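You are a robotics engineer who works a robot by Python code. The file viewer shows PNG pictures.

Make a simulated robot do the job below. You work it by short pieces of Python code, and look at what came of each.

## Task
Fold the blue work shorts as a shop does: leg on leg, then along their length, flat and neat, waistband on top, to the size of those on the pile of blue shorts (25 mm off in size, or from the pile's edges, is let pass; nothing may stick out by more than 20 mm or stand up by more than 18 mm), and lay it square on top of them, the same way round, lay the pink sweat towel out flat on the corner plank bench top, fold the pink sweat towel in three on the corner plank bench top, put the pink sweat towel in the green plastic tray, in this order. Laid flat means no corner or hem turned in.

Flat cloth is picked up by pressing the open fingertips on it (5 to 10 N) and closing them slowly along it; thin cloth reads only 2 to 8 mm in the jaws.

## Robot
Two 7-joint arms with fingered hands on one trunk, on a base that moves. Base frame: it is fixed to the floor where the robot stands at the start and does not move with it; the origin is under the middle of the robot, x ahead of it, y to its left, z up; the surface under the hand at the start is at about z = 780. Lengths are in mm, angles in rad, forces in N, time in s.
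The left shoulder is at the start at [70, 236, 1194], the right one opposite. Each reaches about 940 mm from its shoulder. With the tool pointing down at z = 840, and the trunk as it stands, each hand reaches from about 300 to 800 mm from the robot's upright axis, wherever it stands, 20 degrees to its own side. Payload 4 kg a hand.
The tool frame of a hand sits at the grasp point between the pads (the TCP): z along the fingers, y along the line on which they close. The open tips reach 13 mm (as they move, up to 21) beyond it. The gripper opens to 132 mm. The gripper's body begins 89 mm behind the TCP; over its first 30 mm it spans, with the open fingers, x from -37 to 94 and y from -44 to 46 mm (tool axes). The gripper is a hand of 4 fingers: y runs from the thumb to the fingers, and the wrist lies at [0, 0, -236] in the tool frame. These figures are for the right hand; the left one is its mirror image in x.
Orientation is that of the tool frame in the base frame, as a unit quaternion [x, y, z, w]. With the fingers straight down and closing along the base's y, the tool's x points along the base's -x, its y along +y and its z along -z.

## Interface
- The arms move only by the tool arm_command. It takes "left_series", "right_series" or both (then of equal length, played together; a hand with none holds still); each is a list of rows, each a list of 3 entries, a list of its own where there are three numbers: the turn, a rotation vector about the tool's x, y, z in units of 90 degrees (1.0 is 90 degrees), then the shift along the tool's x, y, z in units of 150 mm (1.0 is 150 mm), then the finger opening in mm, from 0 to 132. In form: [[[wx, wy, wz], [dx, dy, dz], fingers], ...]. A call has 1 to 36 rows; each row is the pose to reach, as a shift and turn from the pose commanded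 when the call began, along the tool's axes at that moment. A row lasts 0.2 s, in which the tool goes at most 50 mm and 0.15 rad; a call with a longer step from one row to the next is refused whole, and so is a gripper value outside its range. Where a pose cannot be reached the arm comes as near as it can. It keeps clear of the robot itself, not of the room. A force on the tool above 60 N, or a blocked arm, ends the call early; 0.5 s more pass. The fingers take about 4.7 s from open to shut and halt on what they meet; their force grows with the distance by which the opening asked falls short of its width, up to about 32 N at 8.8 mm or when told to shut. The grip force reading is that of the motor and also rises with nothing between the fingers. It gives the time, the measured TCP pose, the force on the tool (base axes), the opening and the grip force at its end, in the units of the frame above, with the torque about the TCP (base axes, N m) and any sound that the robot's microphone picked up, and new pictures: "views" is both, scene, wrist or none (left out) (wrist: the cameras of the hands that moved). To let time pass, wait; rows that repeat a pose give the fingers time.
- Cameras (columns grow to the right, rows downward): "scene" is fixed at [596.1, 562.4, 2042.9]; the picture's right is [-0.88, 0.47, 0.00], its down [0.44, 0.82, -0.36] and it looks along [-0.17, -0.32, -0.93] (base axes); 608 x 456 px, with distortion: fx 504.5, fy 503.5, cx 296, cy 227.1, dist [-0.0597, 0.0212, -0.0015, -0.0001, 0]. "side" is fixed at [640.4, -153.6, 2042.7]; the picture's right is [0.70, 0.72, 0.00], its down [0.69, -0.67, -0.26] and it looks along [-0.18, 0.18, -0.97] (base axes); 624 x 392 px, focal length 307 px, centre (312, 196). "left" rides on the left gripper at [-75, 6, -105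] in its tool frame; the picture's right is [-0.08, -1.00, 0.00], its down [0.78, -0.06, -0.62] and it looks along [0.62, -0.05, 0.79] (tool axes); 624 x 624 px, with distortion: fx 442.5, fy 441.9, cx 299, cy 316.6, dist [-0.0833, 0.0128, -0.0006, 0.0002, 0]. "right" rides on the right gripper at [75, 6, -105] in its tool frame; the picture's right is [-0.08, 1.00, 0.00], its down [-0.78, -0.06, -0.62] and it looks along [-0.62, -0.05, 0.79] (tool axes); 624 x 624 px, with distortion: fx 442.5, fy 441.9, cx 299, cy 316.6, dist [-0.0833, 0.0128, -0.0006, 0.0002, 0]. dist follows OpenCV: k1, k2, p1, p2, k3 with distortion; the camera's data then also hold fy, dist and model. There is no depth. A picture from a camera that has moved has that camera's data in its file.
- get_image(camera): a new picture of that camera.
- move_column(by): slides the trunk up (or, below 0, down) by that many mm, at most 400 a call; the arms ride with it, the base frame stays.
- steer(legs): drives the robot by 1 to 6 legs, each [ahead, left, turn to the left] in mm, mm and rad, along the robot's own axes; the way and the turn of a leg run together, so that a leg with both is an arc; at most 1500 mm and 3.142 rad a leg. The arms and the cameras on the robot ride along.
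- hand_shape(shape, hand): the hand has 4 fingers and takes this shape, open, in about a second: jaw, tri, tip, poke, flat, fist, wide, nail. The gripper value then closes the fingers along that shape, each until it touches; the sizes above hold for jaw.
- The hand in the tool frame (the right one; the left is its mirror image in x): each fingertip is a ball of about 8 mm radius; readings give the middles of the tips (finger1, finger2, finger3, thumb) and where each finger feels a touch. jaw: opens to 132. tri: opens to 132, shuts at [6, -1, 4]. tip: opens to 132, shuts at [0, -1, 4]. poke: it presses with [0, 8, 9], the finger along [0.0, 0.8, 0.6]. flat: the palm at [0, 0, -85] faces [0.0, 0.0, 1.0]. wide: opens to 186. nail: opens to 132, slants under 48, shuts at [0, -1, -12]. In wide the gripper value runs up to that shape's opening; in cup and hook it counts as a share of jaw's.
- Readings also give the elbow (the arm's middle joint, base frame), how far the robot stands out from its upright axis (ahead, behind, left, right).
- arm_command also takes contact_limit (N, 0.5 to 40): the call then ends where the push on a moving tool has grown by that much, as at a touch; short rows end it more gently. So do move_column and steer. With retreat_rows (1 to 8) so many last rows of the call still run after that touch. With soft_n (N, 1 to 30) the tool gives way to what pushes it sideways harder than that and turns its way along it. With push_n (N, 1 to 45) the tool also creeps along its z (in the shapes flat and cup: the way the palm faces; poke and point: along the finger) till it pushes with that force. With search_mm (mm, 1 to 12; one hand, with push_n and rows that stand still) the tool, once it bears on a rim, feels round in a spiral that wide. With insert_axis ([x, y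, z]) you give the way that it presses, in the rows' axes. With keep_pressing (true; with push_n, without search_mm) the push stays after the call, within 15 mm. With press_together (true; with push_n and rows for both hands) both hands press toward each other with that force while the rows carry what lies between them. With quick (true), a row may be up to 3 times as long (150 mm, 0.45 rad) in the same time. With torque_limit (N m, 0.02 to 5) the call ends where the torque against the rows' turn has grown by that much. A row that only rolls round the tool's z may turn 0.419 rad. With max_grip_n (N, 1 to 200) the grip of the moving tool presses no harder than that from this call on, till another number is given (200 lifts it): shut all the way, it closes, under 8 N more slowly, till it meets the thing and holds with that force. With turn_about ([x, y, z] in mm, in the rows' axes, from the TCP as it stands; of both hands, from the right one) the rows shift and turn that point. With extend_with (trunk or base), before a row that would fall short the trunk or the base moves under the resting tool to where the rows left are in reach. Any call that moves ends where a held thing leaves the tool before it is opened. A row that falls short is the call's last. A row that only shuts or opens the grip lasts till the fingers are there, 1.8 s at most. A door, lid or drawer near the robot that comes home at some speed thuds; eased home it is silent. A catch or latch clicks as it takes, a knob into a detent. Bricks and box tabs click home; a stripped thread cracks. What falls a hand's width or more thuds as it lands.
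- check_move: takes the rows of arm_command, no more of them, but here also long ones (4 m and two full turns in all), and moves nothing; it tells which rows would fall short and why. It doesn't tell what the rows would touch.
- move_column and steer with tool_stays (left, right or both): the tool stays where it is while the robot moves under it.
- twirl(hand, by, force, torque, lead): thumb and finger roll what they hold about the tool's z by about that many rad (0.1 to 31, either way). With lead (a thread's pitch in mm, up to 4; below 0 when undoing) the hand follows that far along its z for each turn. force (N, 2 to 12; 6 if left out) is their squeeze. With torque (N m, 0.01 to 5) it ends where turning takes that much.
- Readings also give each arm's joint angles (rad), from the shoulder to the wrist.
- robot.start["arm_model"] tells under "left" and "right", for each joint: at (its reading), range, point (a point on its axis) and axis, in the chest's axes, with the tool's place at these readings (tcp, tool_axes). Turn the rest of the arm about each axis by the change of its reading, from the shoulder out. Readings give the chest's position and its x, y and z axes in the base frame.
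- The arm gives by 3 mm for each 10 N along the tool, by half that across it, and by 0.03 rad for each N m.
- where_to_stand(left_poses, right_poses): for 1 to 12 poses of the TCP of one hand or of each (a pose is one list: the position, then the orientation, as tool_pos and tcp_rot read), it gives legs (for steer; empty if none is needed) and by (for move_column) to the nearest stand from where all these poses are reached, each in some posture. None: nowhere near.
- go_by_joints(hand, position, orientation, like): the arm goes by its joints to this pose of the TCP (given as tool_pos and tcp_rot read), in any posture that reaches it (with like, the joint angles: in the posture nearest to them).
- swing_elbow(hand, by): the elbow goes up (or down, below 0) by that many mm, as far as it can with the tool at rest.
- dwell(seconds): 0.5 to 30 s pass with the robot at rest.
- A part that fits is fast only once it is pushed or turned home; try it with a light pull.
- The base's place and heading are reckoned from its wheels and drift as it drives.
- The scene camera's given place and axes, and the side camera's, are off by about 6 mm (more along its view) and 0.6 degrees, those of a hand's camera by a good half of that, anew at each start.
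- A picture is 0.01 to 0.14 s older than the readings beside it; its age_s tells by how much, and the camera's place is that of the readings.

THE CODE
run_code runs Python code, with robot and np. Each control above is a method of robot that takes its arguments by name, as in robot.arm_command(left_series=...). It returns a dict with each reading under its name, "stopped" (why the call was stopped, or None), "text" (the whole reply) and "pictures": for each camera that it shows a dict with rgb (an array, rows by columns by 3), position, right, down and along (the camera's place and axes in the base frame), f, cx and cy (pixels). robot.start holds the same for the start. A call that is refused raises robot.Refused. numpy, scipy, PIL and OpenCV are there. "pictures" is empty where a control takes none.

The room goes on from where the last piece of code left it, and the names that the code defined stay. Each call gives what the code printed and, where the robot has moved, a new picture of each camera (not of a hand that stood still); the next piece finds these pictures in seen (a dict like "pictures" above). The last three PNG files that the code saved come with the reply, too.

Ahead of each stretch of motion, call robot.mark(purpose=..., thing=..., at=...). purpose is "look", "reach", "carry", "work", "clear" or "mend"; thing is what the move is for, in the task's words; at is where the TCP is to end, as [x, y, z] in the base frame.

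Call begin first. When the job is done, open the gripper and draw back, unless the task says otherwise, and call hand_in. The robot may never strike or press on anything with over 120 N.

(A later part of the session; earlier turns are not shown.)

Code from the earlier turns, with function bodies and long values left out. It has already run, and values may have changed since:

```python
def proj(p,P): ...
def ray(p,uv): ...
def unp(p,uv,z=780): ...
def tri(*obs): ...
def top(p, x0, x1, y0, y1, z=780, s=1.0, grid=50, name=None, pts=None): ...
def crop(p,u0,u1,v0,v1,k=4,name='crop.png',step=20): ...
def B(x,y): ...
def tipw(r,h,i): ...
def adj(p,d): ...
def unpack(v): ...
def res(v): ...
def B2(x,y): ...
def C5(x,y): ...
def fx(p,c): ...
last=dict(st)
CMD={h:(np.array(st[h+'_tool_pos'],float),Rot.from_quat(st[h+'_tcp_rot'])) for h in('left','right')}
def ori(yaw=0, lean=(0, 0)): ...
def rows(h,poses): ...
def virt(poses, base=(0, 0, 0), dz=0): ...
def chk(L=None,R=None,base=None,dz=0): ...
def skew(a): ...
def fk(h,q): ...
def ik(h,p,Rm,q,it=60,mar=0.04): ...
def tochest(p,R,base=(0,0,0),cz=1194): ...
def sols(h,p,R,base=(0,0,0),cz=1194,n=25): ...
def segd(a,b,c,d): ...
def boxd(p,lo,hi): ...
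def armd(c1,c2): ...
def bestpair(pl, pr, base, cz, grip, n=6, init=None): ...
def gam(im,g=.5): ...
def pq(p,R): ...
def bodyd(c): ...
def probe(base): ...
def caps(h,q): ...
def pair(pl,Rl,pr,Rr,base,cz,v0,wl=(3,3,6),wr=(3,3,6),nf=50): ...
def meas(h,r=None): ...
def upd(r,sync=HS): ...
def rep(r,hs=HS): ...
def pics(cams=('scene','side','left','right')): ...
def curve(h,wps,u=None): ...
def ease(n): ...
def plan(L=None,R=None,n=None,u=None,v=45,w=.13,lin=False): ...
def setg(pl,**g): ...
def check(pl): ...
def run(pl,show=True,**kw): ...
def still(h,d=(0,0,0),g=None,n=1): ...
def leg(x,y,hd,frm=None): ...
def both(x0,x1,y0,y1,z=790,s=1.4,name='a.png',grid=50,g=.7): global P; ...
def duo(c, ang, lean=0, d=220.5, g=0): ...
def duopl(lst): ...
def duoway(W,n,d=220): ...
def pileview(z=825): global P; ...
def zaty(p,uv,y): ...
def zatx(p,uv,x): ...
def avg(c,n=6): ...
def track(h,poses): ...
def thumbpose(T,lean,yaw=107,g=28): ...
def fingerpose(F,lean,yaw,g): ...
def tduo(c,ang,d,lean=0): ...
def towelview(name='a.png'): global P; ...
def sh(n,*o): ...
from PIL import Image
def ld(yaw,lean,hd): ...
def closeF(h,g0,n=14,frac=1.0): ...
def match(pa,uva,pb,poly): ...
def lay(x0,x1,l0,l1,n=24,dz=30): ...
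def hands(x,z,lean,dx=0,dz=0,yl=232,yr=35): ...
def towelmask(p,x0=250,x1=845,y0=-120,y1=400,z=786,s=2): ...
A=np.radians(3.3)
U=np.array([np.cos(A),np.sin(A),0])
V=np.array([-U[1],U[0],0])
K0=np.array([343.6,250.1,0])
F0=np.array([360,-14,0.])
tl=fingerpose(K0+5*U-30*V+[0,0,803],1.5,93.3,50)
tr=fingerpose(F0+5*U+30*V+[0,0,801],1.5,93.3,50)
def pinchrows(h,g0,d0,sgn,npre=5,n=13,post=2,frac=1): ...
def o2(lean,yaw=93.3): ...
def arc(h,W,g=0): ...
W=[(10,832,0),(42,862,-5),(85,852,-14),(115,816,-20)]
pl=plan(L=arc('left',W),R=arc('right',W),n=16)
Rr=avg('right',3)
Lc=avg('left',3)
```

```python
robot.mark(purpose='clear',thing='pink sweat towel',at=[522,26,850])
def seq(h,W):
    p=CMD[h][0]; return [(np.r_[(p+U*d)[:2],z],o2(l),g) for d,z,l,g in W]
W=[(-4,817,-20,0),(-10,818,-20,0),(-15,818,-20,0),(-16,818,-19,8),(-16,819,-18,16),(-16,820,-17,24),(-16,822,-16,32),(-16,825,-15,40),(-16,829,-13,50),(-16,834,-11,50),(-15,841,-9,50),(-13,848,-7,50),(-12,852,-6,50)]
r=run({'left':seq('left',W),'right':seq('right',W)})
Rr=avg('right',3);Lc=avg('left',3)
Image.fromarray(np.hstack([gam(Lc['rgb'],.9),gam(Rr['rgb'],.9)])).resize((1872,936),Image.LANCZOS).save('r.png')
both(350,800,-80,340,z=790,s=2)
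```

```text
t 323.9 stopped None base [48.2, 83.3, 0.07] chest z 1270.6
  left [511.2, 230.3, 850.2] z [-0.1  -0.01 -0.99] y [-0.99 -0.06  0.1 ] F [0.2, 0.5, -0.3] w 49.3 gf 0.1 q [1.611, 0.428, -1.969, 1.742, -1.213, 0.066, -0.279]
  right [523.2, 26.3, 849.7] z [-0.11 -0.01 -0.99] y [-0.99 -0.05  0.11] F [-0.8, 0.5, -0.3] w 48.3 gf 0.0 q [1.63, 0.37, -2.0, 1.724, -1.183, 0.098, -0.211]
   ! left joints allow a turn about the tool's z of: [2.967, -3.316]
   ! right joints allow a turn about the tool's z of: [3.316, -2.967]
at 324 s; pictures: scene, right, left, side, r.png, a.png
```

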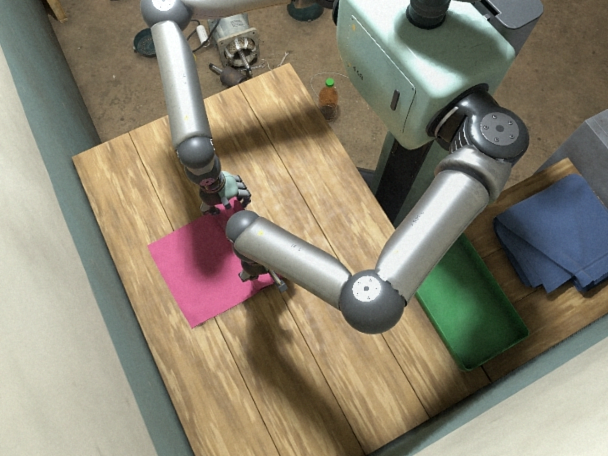

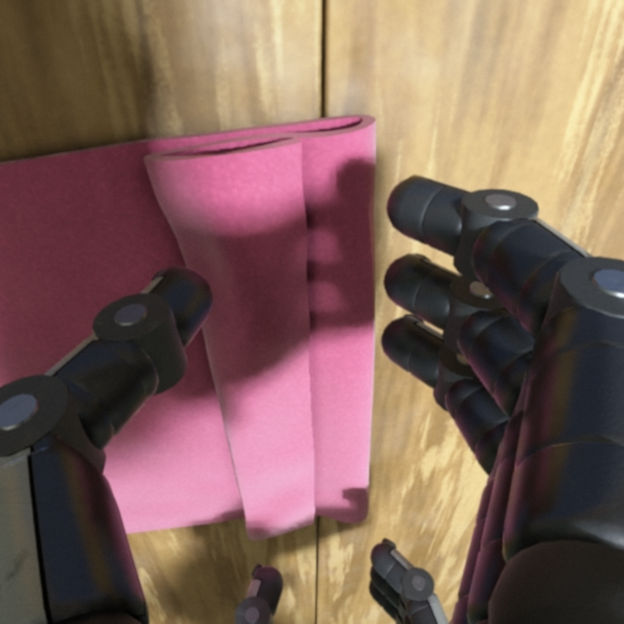

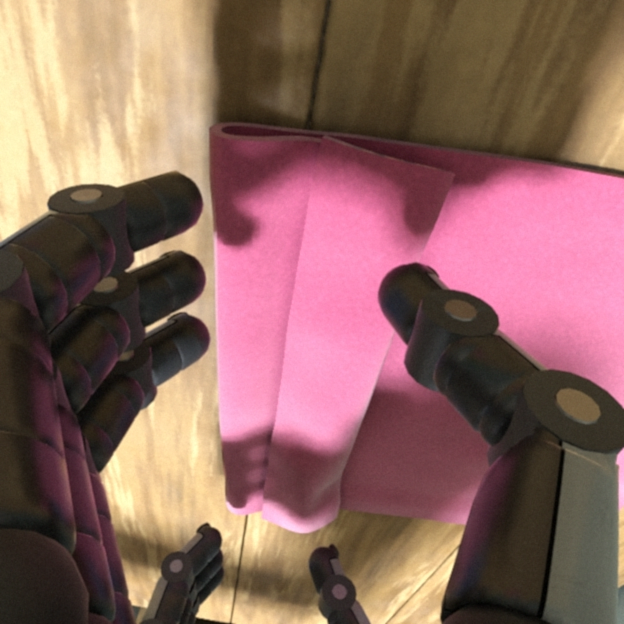

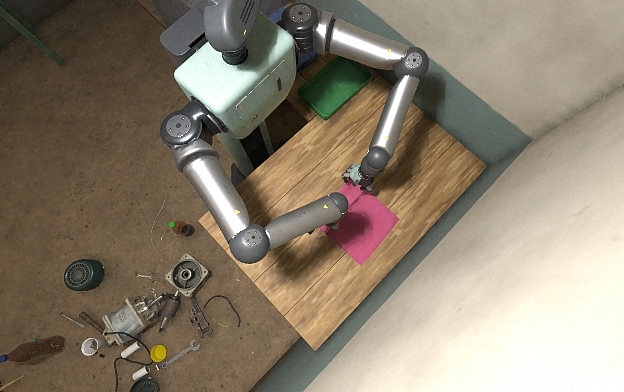

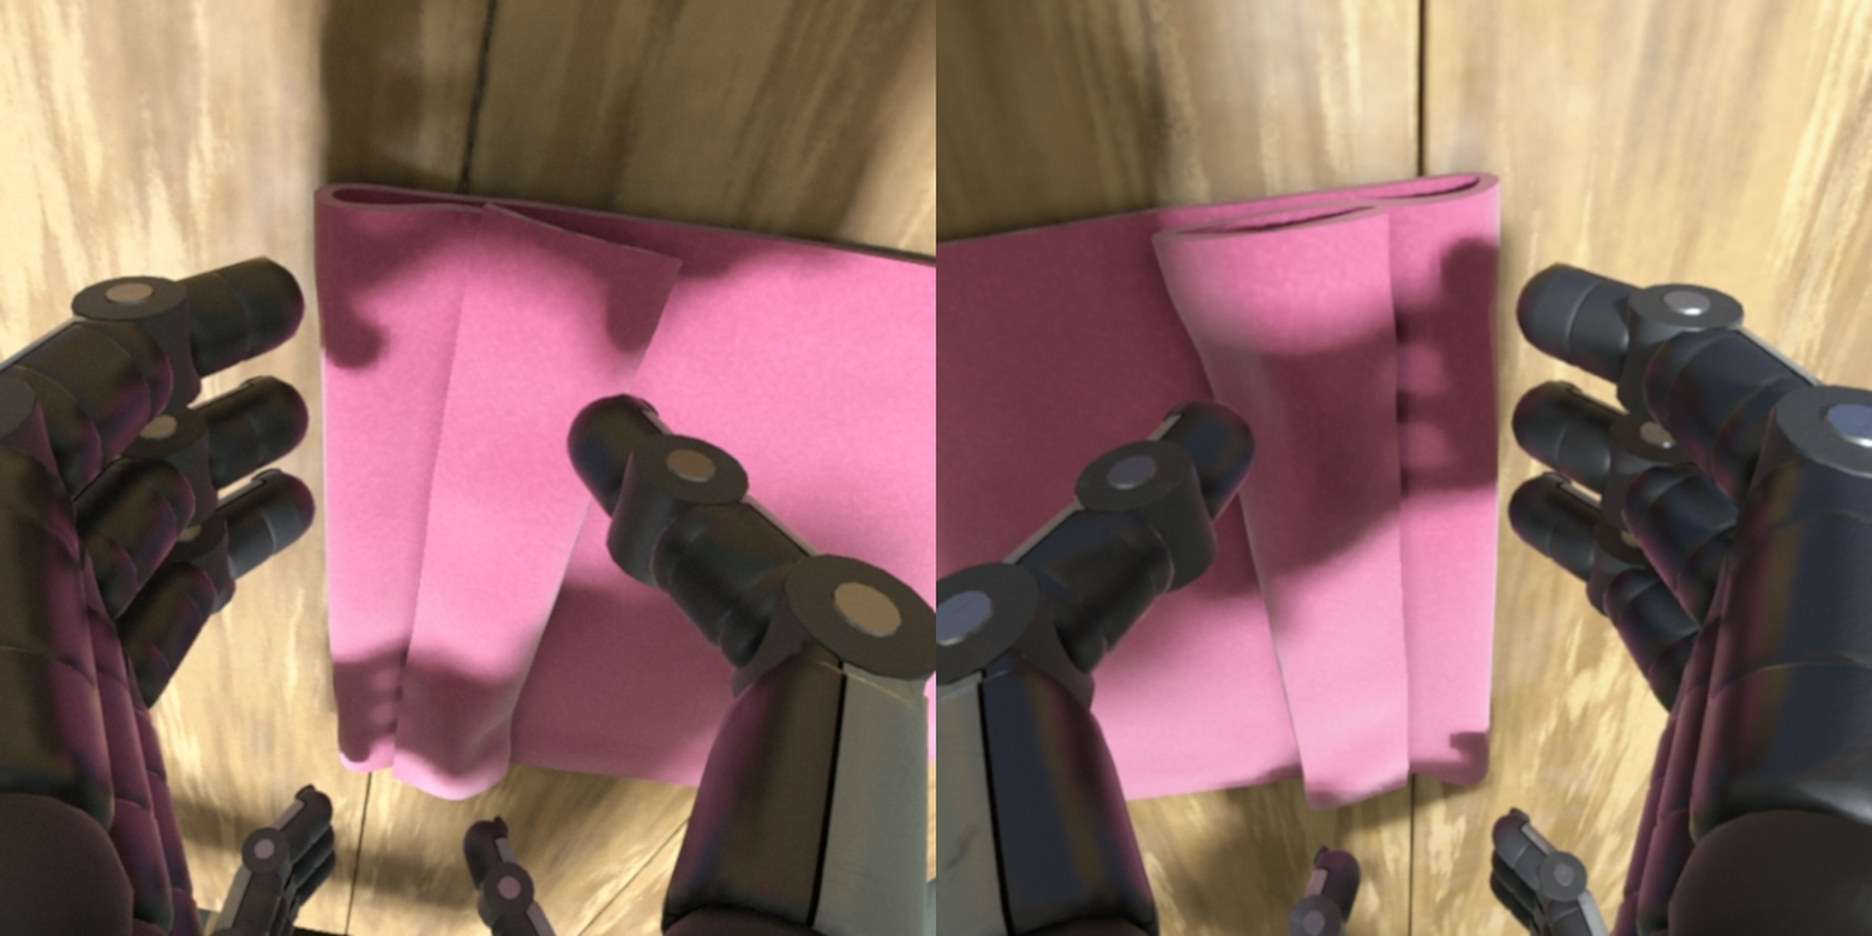

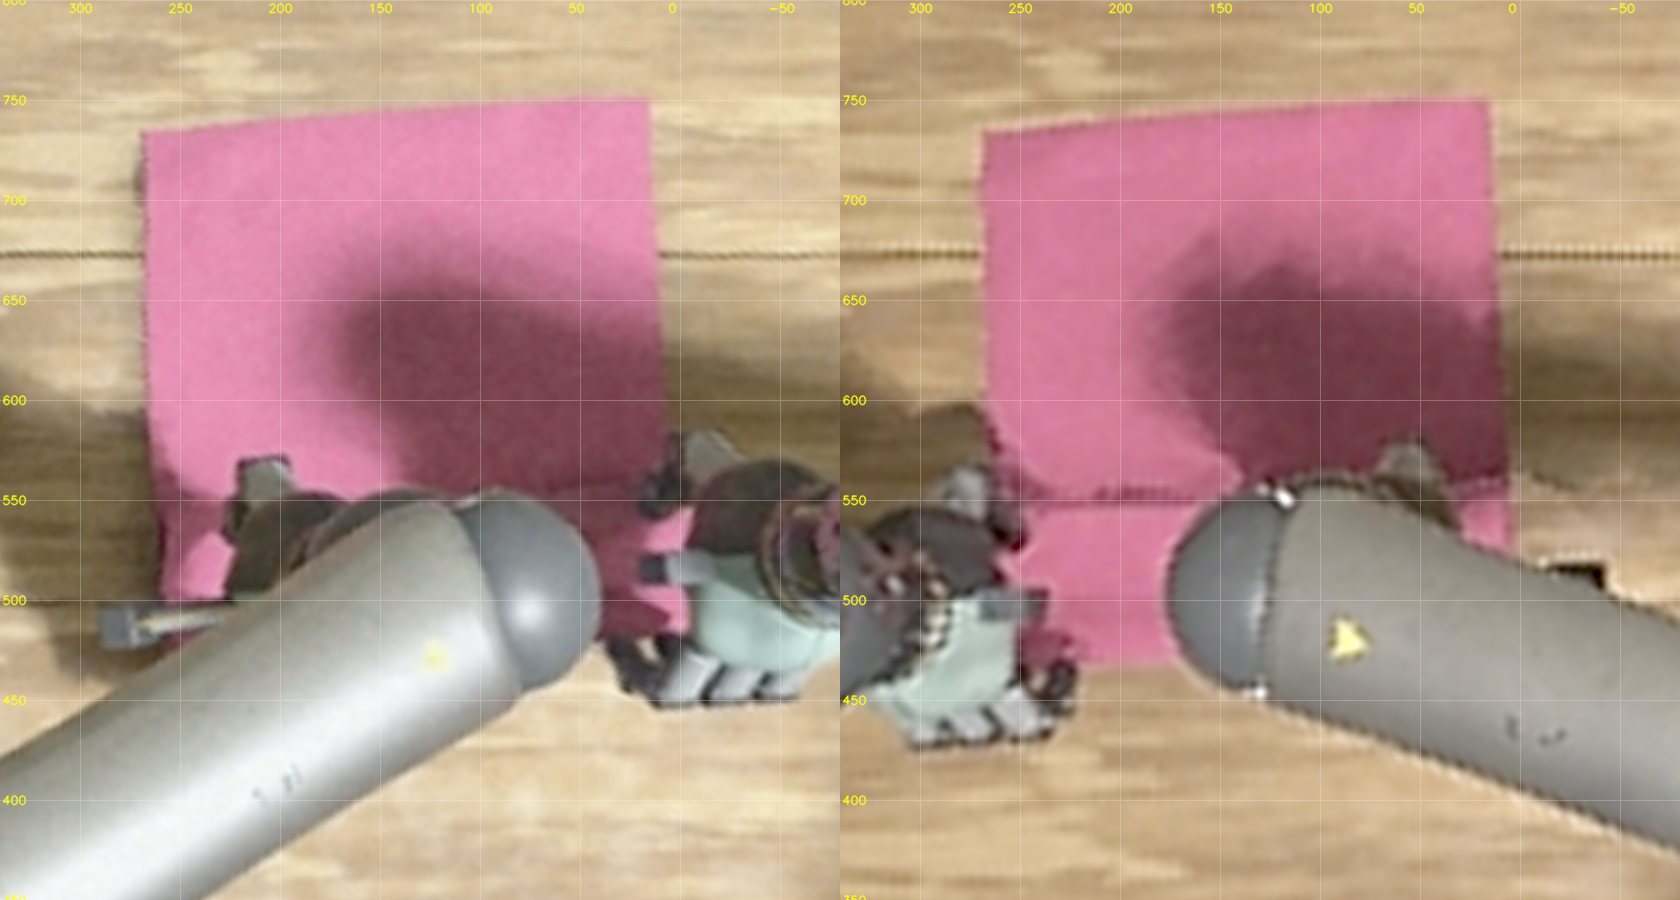

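```python
print('L main fold',unp(Lc,[(210,130),(215,250),(220,400)],793)[:,:2].round().tolist())
print('L hem edge',unp(Lc,[(322,137),(305,220),(290,310),(275,420)],798)[:,:2].round().tolist())
print('L hem fold',unp(Lc,[(454,174),(425,245),(385,355)],798)[:,:2].round().tolist())
print('R main fold',unp(Rr,[(375,120),(374,250),(372,400)],793)[:,:2].round().tolist())
print('R hem edge',unp(Rr,[(301,140),(307,220),(311,320),(314,420)],798)[:,:2].round().tolist())
print('R hem fold',unp(Rr,[(145,157),(180,250),(212,370)],798)[:,:2].round().tolist())
a=top(Lc,450,620,140,280,z=795,s=5,grid=20); b=top(Rr,450,620,-20,120,z=795,s=5,grid=20)
Image.fromarray(np.hstack([a,b])).save('a.png')
```

```text
L main fold [[469.0, 256.0], [472.0, 207.0], [477.0, 111.0]]
L hem edge [[509.0, 262.0], [508.0, 230.0], [508.0, 186.0], [510.0, 108.0]]
L hem fold [[557.0, 258.0], [556.0, 229.0], [555.0, 169.0]]
R main fold [[489.0, -8.0], [485.0, 46.0], [479.0, 142.0]]
R hem edge [[516.0, -3.0], [515.0, 27.0], [514.0, 77.0], [512.0, 148.0]]
R hem fold [[571.0, -1.0], [565.0, 36.0], [562.0, 102.0]]
at 324 s; pictures: a.png
```

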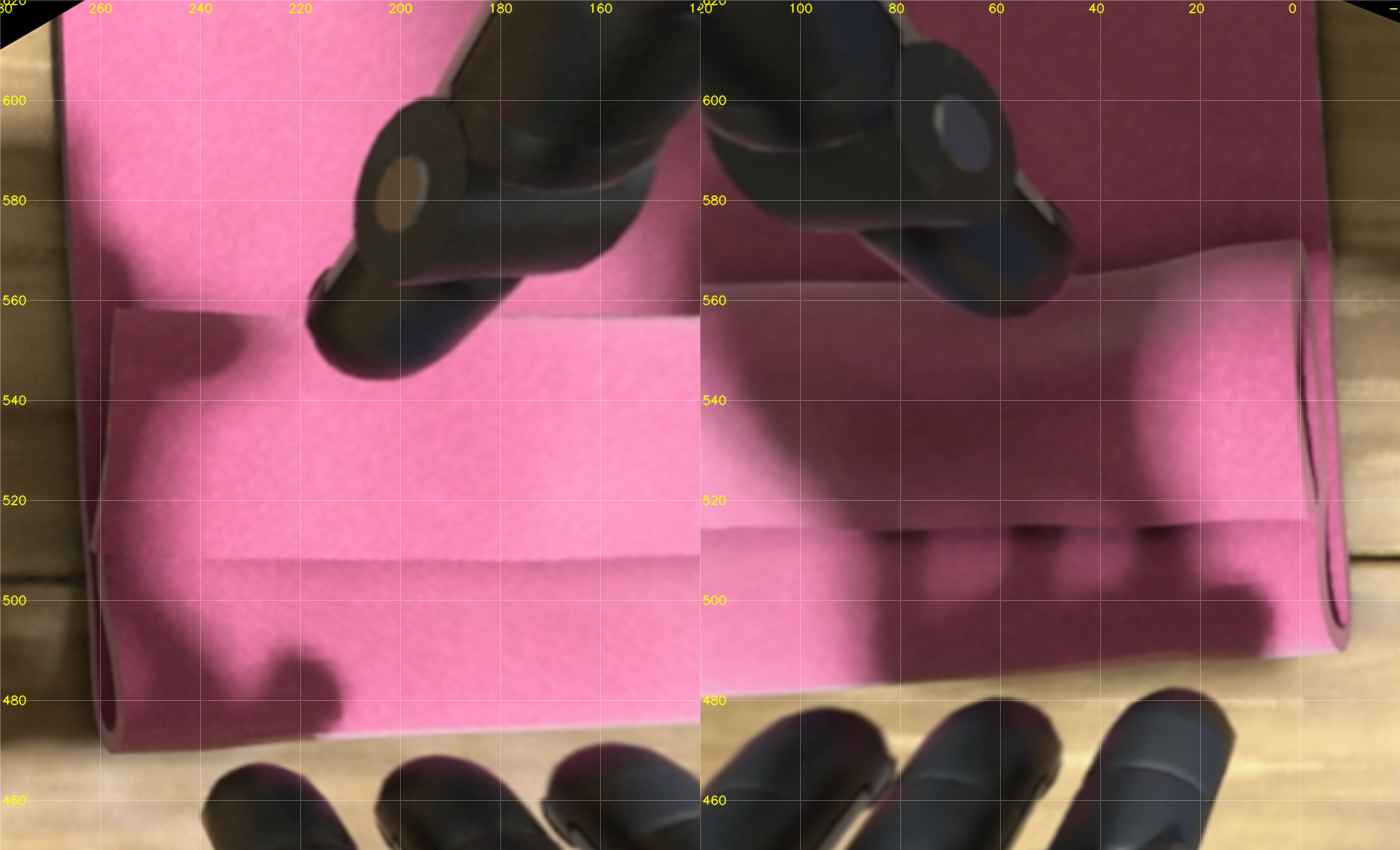

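```python
robot.mark(purpose='mend',thing='pink sweat towel',at=[563,48,805])
FL=np.array([494,216,808.]); FR=np.array([501,44,807.])
def ln(g): 
    d=g+17; return -np.degrees(np.arcsin(3.0/d))*np.clip((112-d)/20,0,1)
pl=plan(L=[fingerpose(FL,ln(14),93.3,14)],R=[fingerpose(FR,ln(14),93.3,14)],n=8); print(check(pl))
r=run(pl,show=False)
print([tipw(last,h,i).round(1) for h in('left','right') for i in (1,3)])
gs=[14]*5+list(np.linspace(14,110,19)[1:])
pl={'left':[fingerpose(FL,ln(g),93.3,float(g)) for g in gs],'right':[fingerpose(FR,ln(g),93.3,float(g)) for g in gs]}
r=run(pl,push_n=5)
print([tipw(last,h,i).round(1) for h in('left','right') for i in (1,3)])
Rr=avg('right',3);Lc=avg('left',3)
Image.fromarray(np.hstack([gam(Lc['rgb'],.9),gam(Rr['rgb'],.9)])).resize((1872,936),Image.LANCZOS).save('r.png')
both(350,800,-80,340,z=790,s=2)
```

```text
every row is in reach
[array([494.4, 217.2, 807. ]), array([521.2, 218.8, 812.1]), array([502.5,  43.2, 805.2]), array([532.1,  45.1, 810.6])]
t 327.0 stopped stopped in row 1 (left hand): the held thing left the tool; the commanded pose is now the measured one base [48.2, 83.3, 0.07] chest z 1270.4
  left [508.3, 217.7, 812.7] z [ 0.1   0.   -0.99] y [-0.99 -0.06 -0.1 ] F [-0.2, 0.5, -0.1] w 13.6 gf 0.1 q [1.543, 0.422, -2.014, 1.857, -1.119, -0.251, -0.176]
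  right [517.0, 43.7, 811.9] z [ 0.09  0.   -1.  ] y [-0.99 -0.05 -0.09] F [-0.9, 0.3, -0.3] w 9.5 gf 2.1 q [1.564, 0.339, -2.042, 1.833, -1.105, -0.222, -0.087]
   ! left joints allow a turn about the tool's z of: [2.967, -3.316]
   ! right joints allow a turn about the tool's z of: [3.142, -3.142]
   ! stopped in row 1 (left hand): the held thing left the tool; the commanded pose is now the measured one
[array([493.9, 216.5, 806.2]), array([523.9, 219.2, 811.5]), array([504.8,  42.7, 805.5]), array([529.3,  45.3, 811.1])]
at 327 s; pictures: scene, right, left, side, r.png, a.png
```

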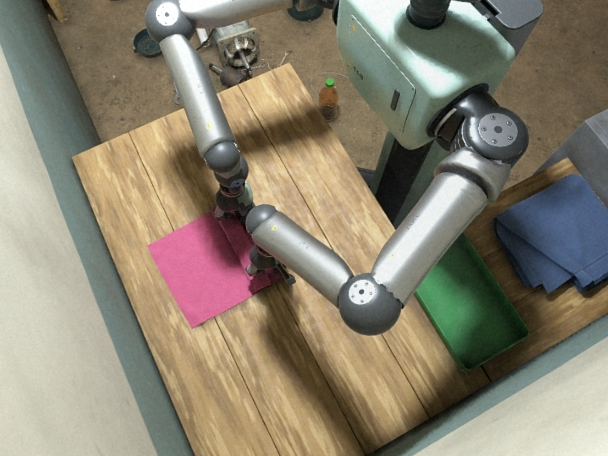

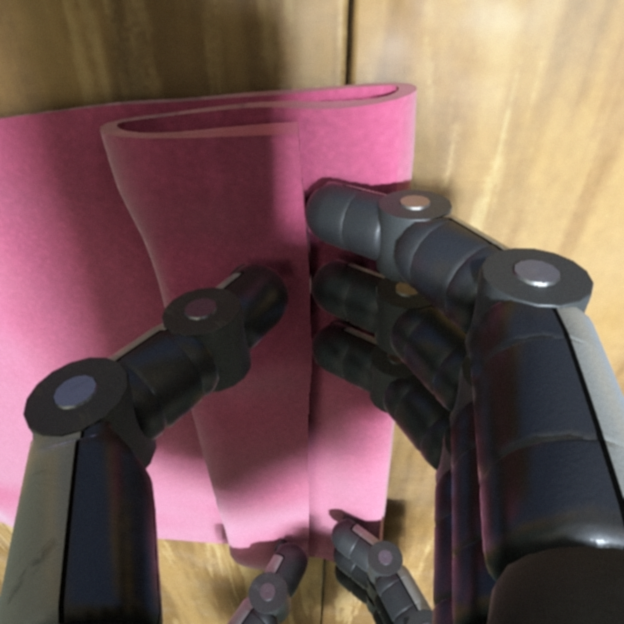

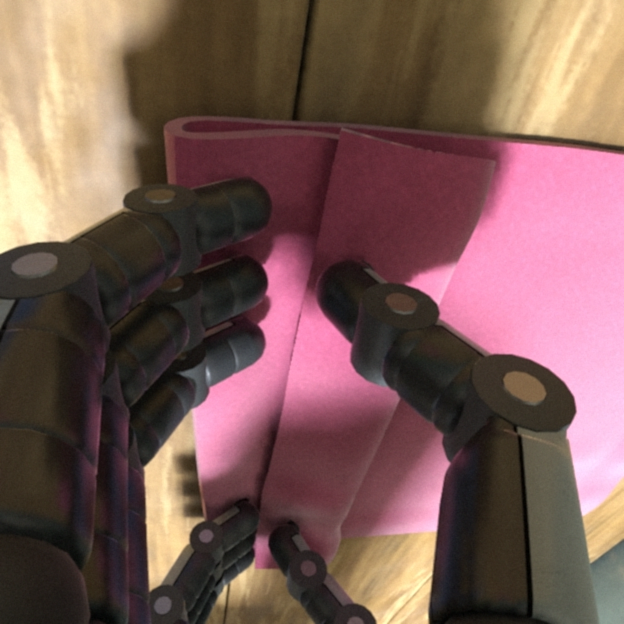

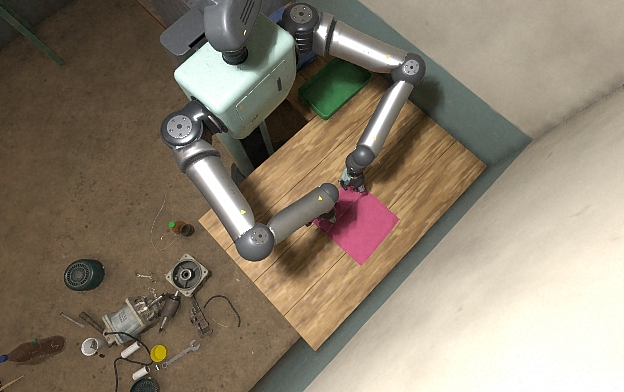

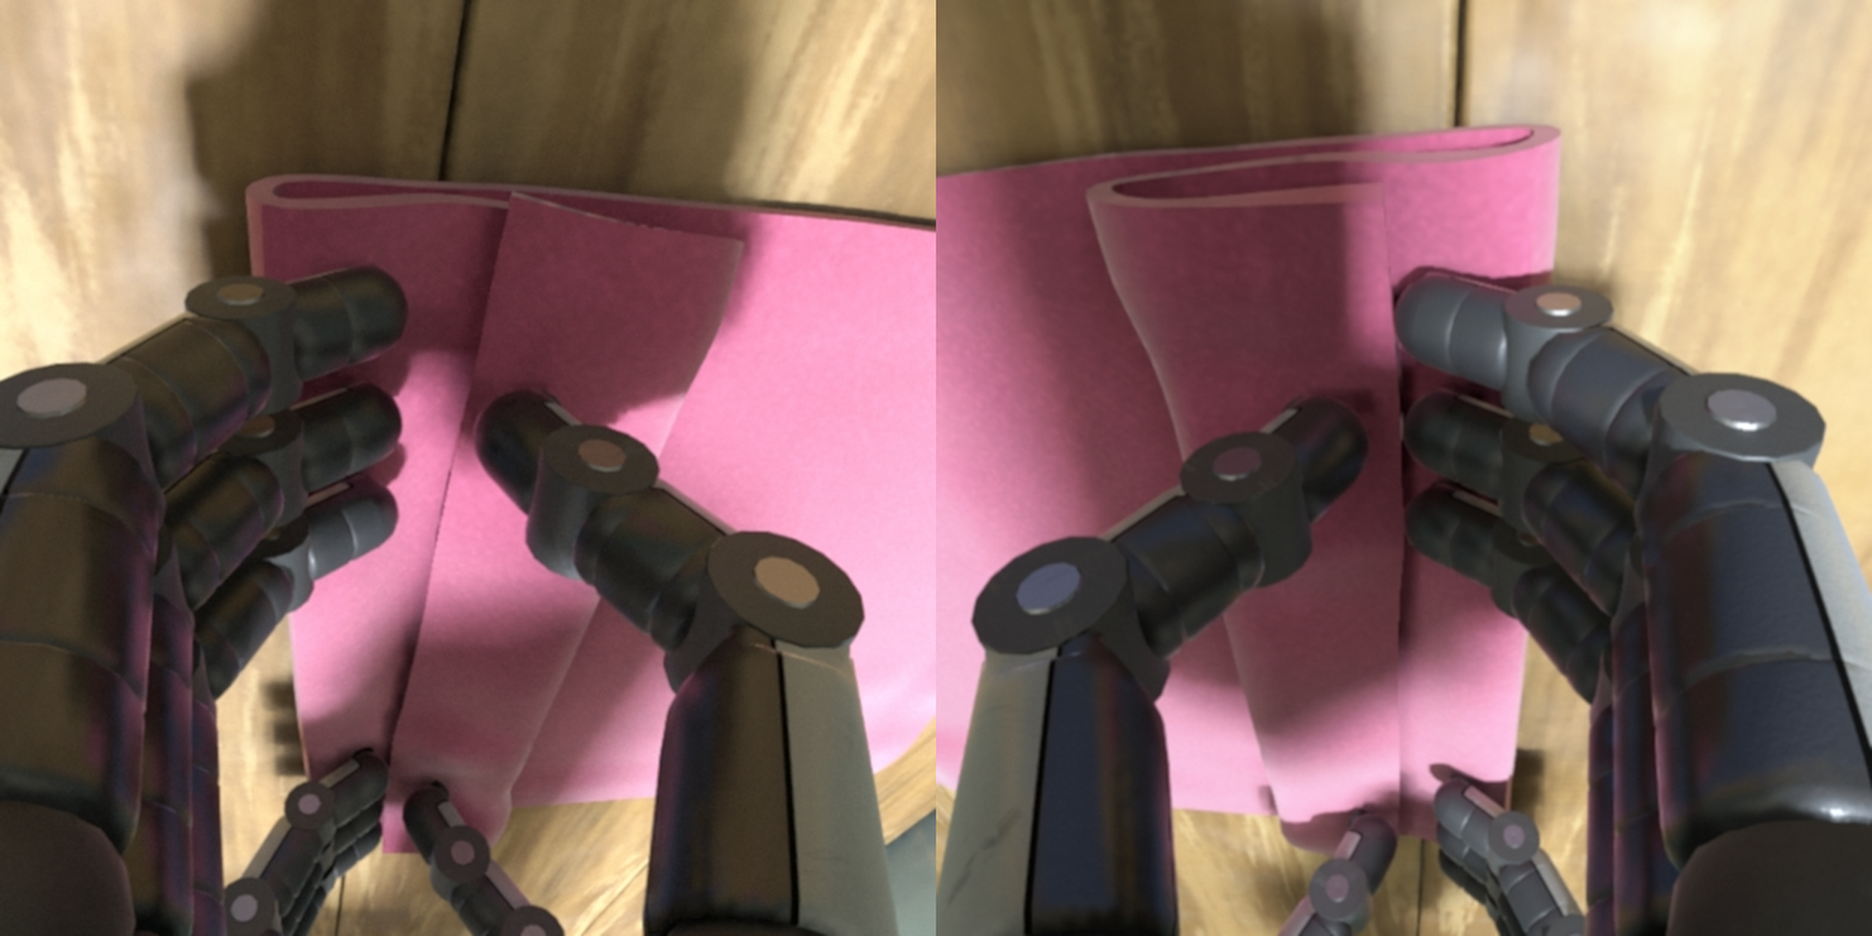

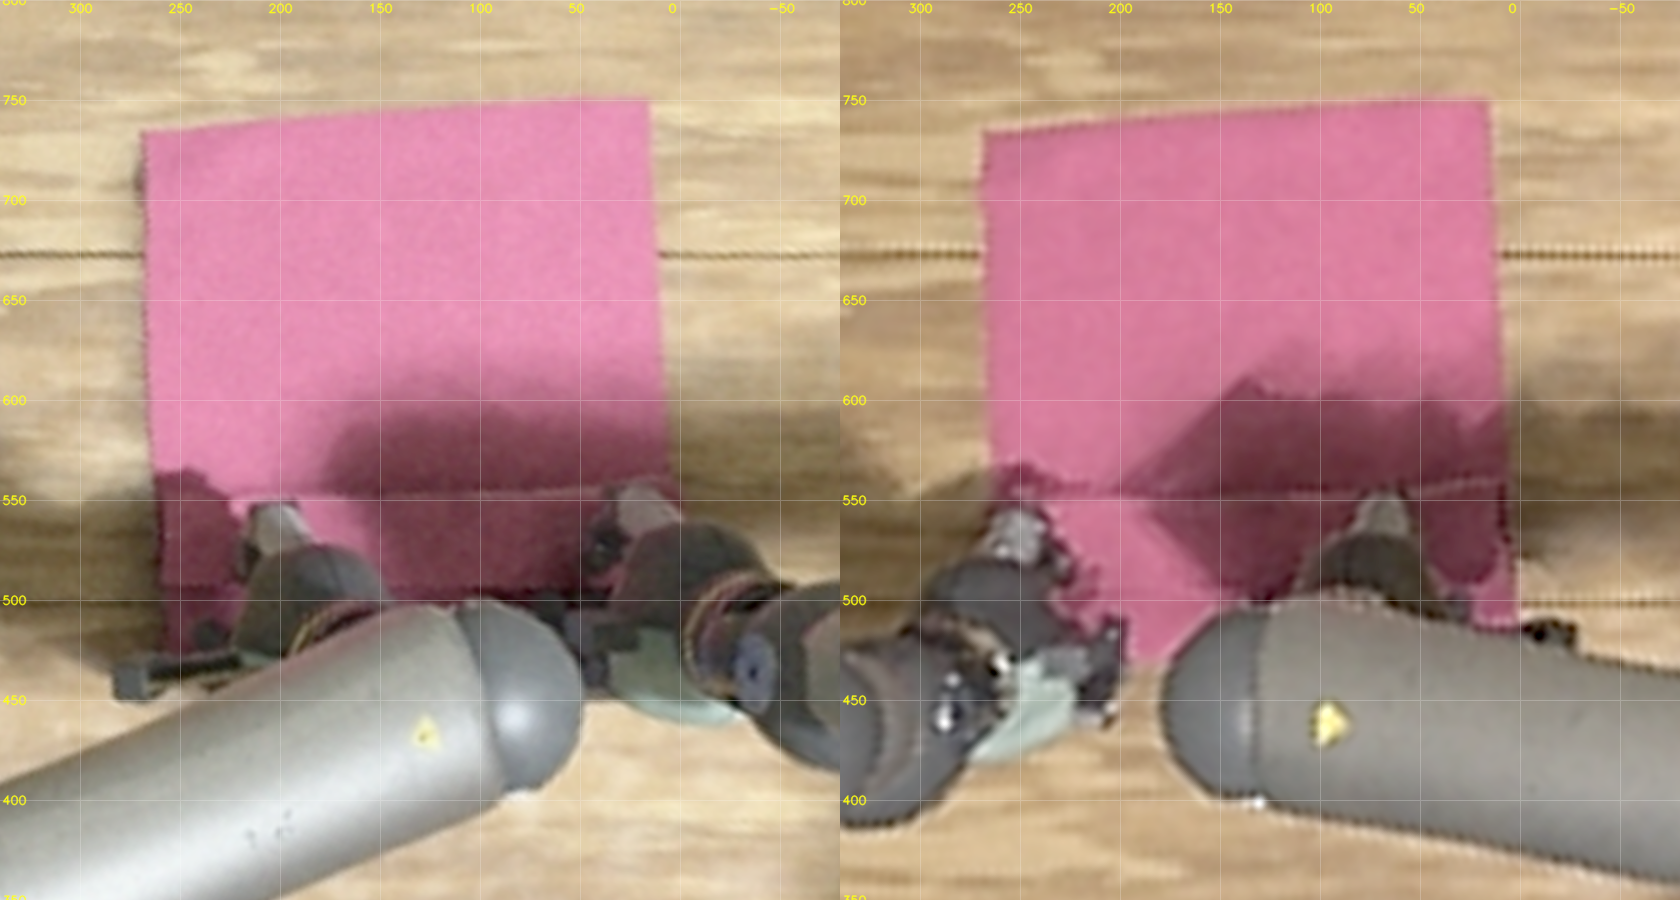

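```python
gs=[17]*5+list(np.linspace(17,110,19)[1:])
FL[2]=806; FR[2]=805
pl={'left':[fingerpose(FL,ln(g),93.3,float(g)) for g in gs],'right':[fingerpose(FR,ln(g),93.3,float(g)) for g in gs]}
r=run(pl,push_n=5)
print([tipw(last,h,i).round(1) for h in('left','right') for i in (1,3)])
Rr=avg('right',3);Lc=avg('left',3)
Image.fromarray(np.hstack([gam(Lc['rgb'],.9),gam(Rr['rgb'],.9)])).resize((1872,936),Image.LANCZOS).save('r.png')
both(350,800,-80,340,z=790,s=2)
```

```text
t 332.1 stopped None base [48.3, 83.3, 0.07] chest z 1270.4
  left [558.7, 220.3, 800.6] z [-0. -0. -1.] y [-1.   -0.06  0.  ] F [0.8, 0.4, 2.5] w 108.8 gf 0.0 q [1.518, 0.344, -2.0, 1.553, -1.122, -0.042, -0.368]
  right [566.0, 47.2, 801.6] z [-0.  0. -1.] y [-1.   -0.05  0.  ] F [0.0, 0.6, 4.2] w 113.6 gf 4.7 q [1.541, 0.284, -2.033, 1.552, -1.098, -0.017, -0.283]
   ! left joints allow a turn about the tool's z of: [2.793, -3.491]
   ! right joints allow a turn about the tool's z of: [3.491, -2.967]
[array([492.9, 216.3, 796.5]), array([623.1, 223.6, 798.2]), array([499.7,  43.9, 796.5]), array([631.3,  50.9, 797.7])]
at 332 s; pictures: scene, right, left, side, r.png, a.png
```

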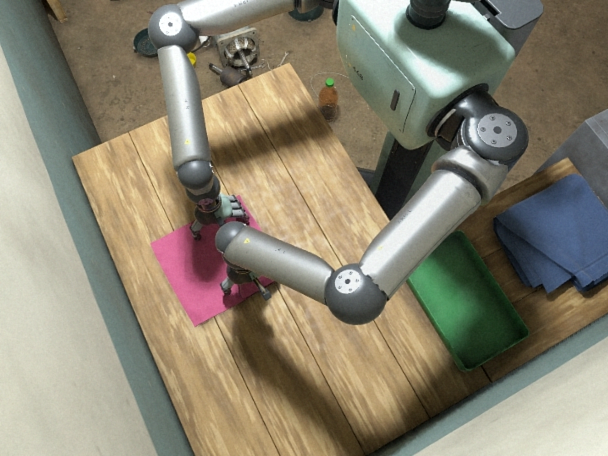

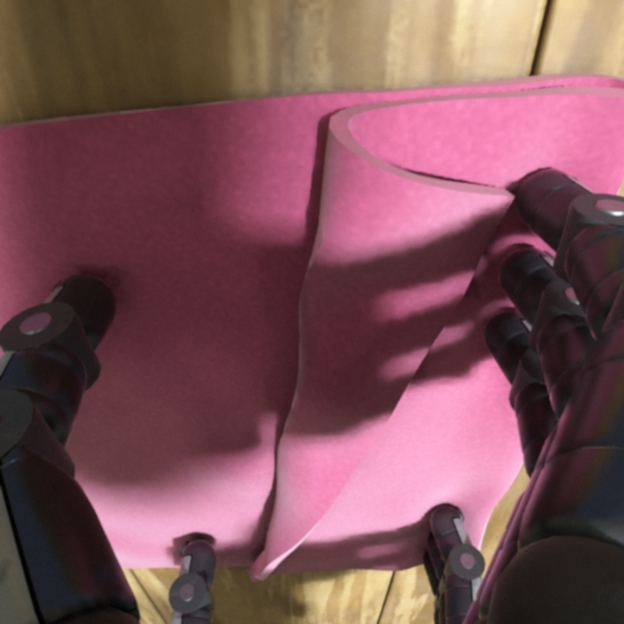

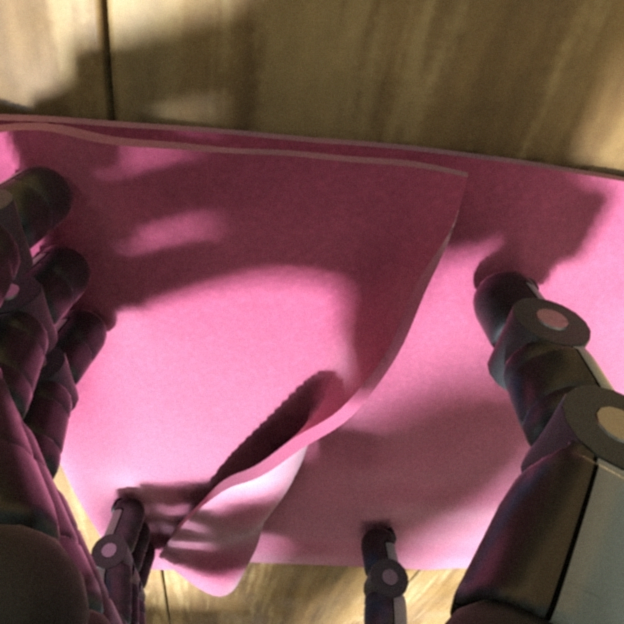

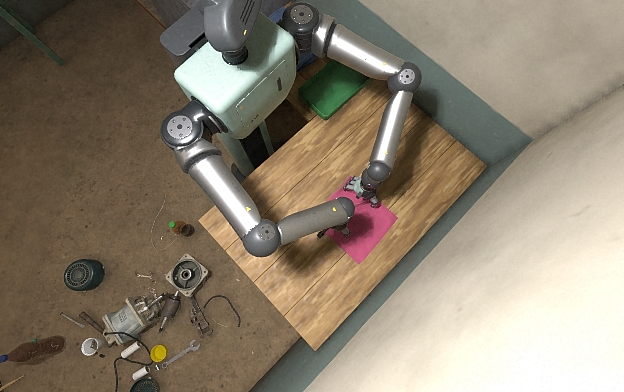

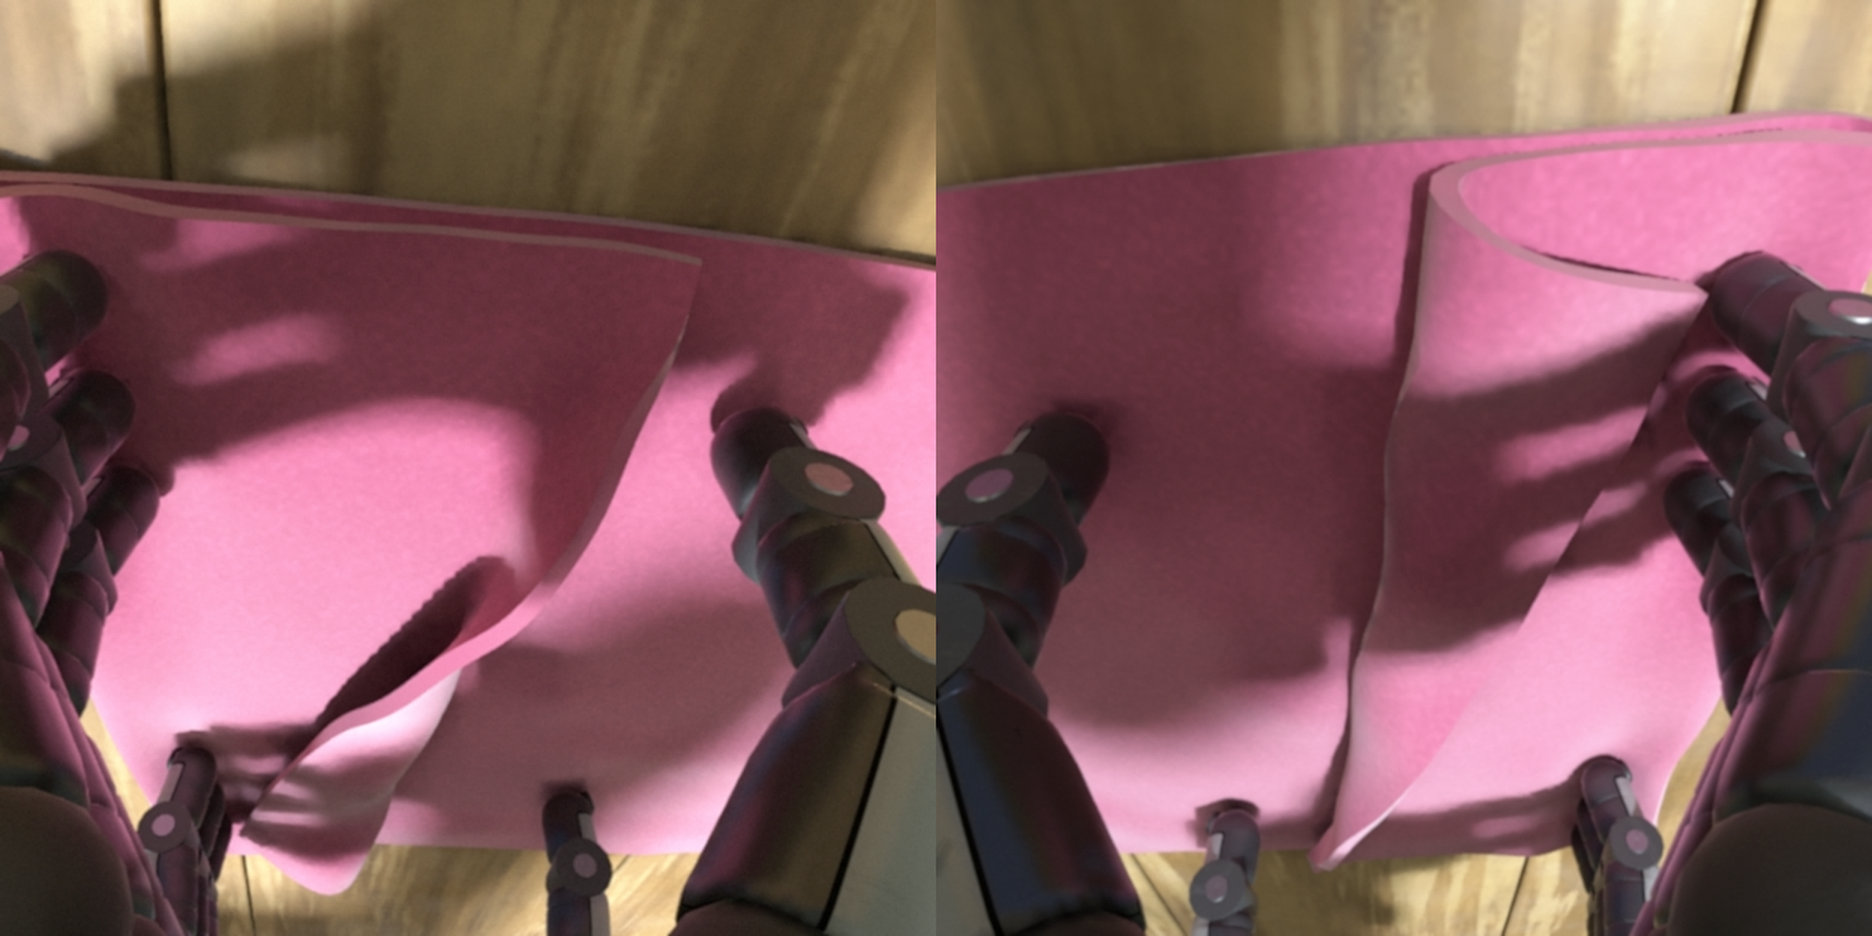

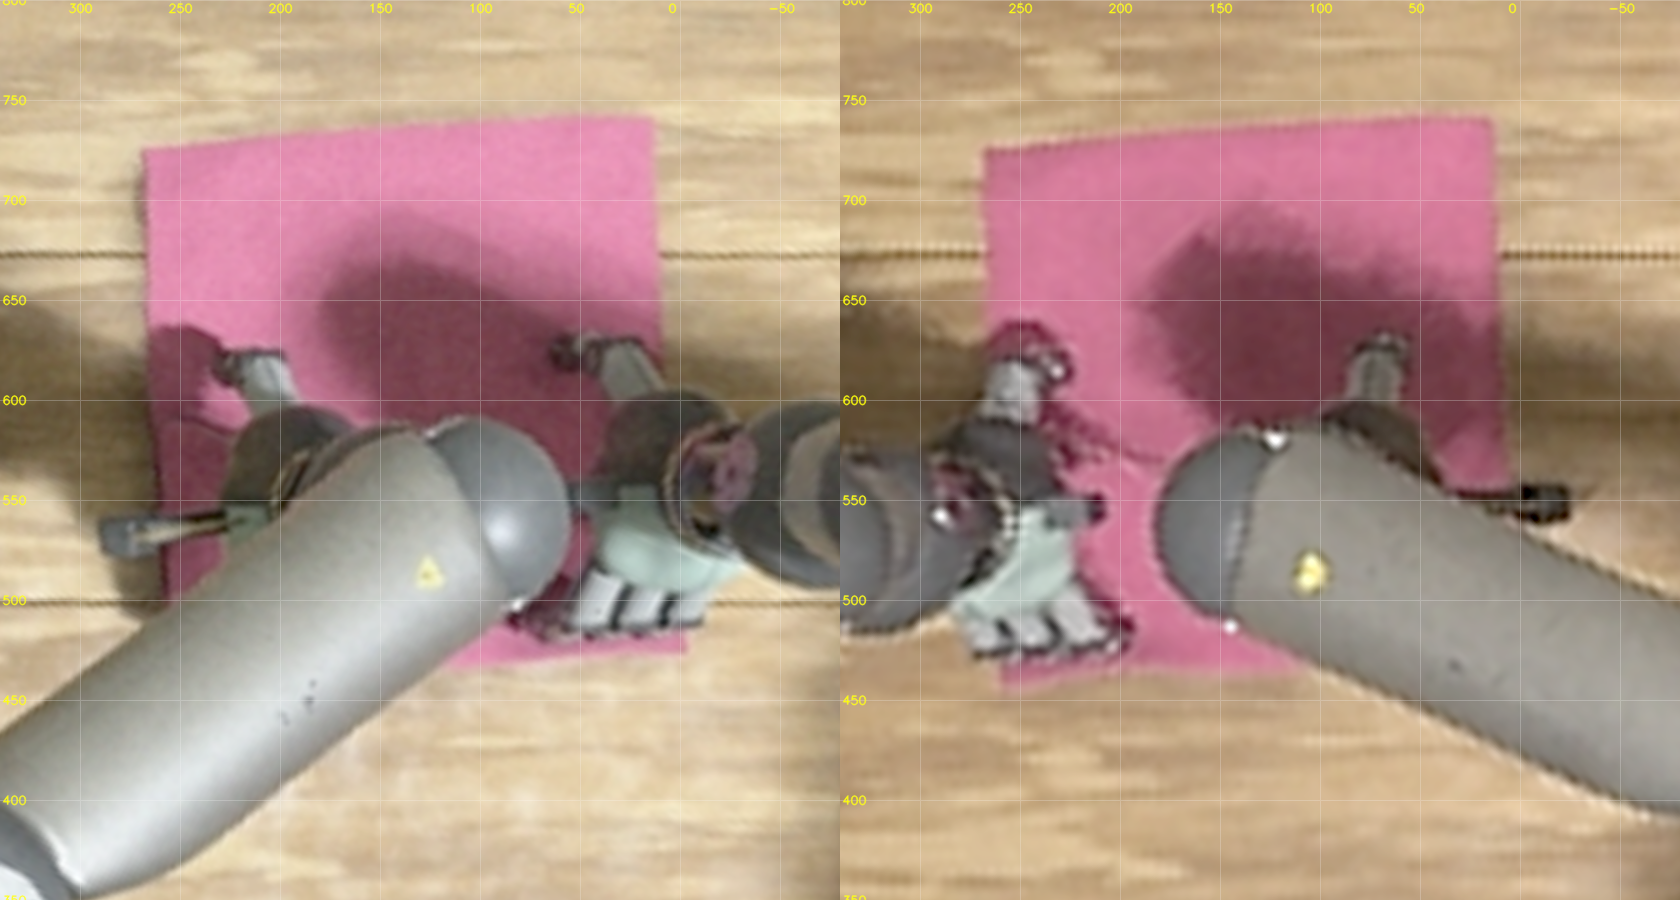

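```python
print('R hem edge',unp(Rr,[(513,196),(470,285),(430,350),(390,415)],795)[:,:2].round().tolist())
print('R hem edge z802',unp(Rr,[(513,196),(470,285),(430,350),(390,415)],802)[:,:2].round().tolist())
print(tri((Rr,(513,196)),(Lc,(162,555))))
print('R hem fold',unp(Rr,[(330,122),(305,280),(295,400)],798)[:,:2].round().tolist())
print('L flap corner',unp(Lc,[(467,174),(440,250),(400,340)],793)[:,:2].round().tolist())
top(Rr,470,640,-20,160,z=795,s=5,grid=20,name='a.png')
```

```text
R hem edge [[507.0, 21.0], [513.0, 50.0], [521.0, 77.0], [532.0, 111.0]]
R hem edge z802 [[511.0, 18.0], [516.0, 45.0], [524.0, 70.0], [534.0, 103.0]]
(array([505.8408693 ,  21.63909344, 793.03616967]), [0.3, 0.3])
R hem fold [[558.0, 0.0], [564.0, 45.0], [569.0, 98.0]]
L flap corner [[596.0, 261.0], [597.0, 238.0], [595.0, 203.0]]
at 332 s; pictures: a.png
```

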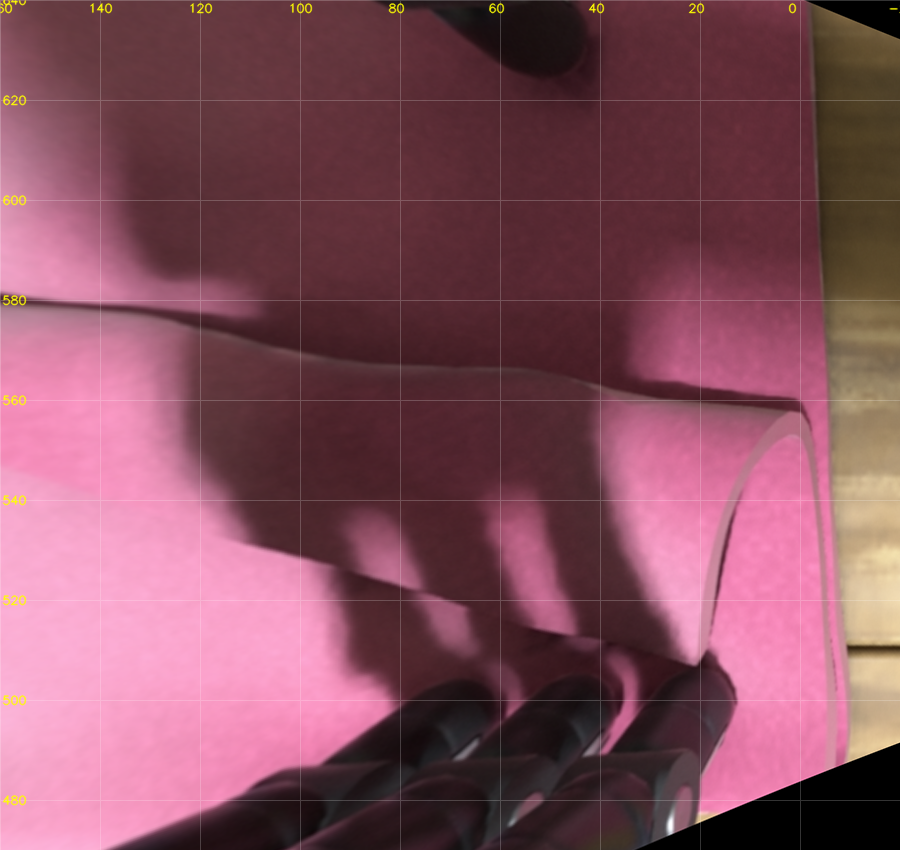

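```python
robot.mark(purpose='mend',thing='pink sweat towel',at=[560,36,800])
Fa=np.array([500,44,797.]); Fb=np.array([495.5,40,802.])
N=19; rows_=[]
for i in range(1,N+1):
    s=i/N; g=113+(17-113)*min(1,i/(N-2))
    lift=24*min(1,i/3)*min(1,(N-i)/4)
    rows_.append(fingerpose(Fa+(Fb-Fa)*s+[0,0,lift],2.5*s,93.3-7*s,float(g)))
r=run({'right':rows_},show=False); print(r['stopped'],[tipw(last,'right',i).round(1) for i in range(4)])
gs=[19]*4+list(np.linspace(19,108,19)[1:])
r=run({'right':[fingerpose(Fb,2.5,86.3,float(g)) for g in gs]},push_n=6)
print([tipw(last,h,i).round(1) for h in('left','right') for i in (1,3)])
Rr=avg('right',3);Lc=avg('left',3)
Image.fromarray(np.hstack([gam(Lc['rgb'],.9),gam(Rr['rgb'],.9)])).resize((1872,936),Image.LANCZOS).save('r.png')
both(350,800,-80,340,z=790,s=2)
```

```text
stopped in row 3 (right hand): the held thing left the tool; the commanded pose is now the measured one [array([505.2,  20.2, 817.6]), array([502.3,  42.8, 817.9]), array([500. ,  65.7, 816.4]), array([601.4,  47.8, 818.1])]
t 338.7 stopped None base [48.2, 83.3, 0.07] chest z 1270.4
  right [557.4, 36.1, 803.9] z [-0.05 -0.   -1.  ] y [-1.    0.06  0.05] F [-0.9, 0.5, -0.3] w 86.7 gf 0.1 q [1.524, 0.321, -1.997, 1.562, -1.141, -0.002, -0.194]
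   ! right joints allow a turn about the tool's z of: [3.316, -2.967]
[array([494.9, 215.5, 797. ]), array([622.7, 223.6, 797.4]), array([503.1,  39.9, 800.1]), array([611.4,  33.3, 798.4])]
at 339 s; pictures: scene, right, side, r.png, a.png
```

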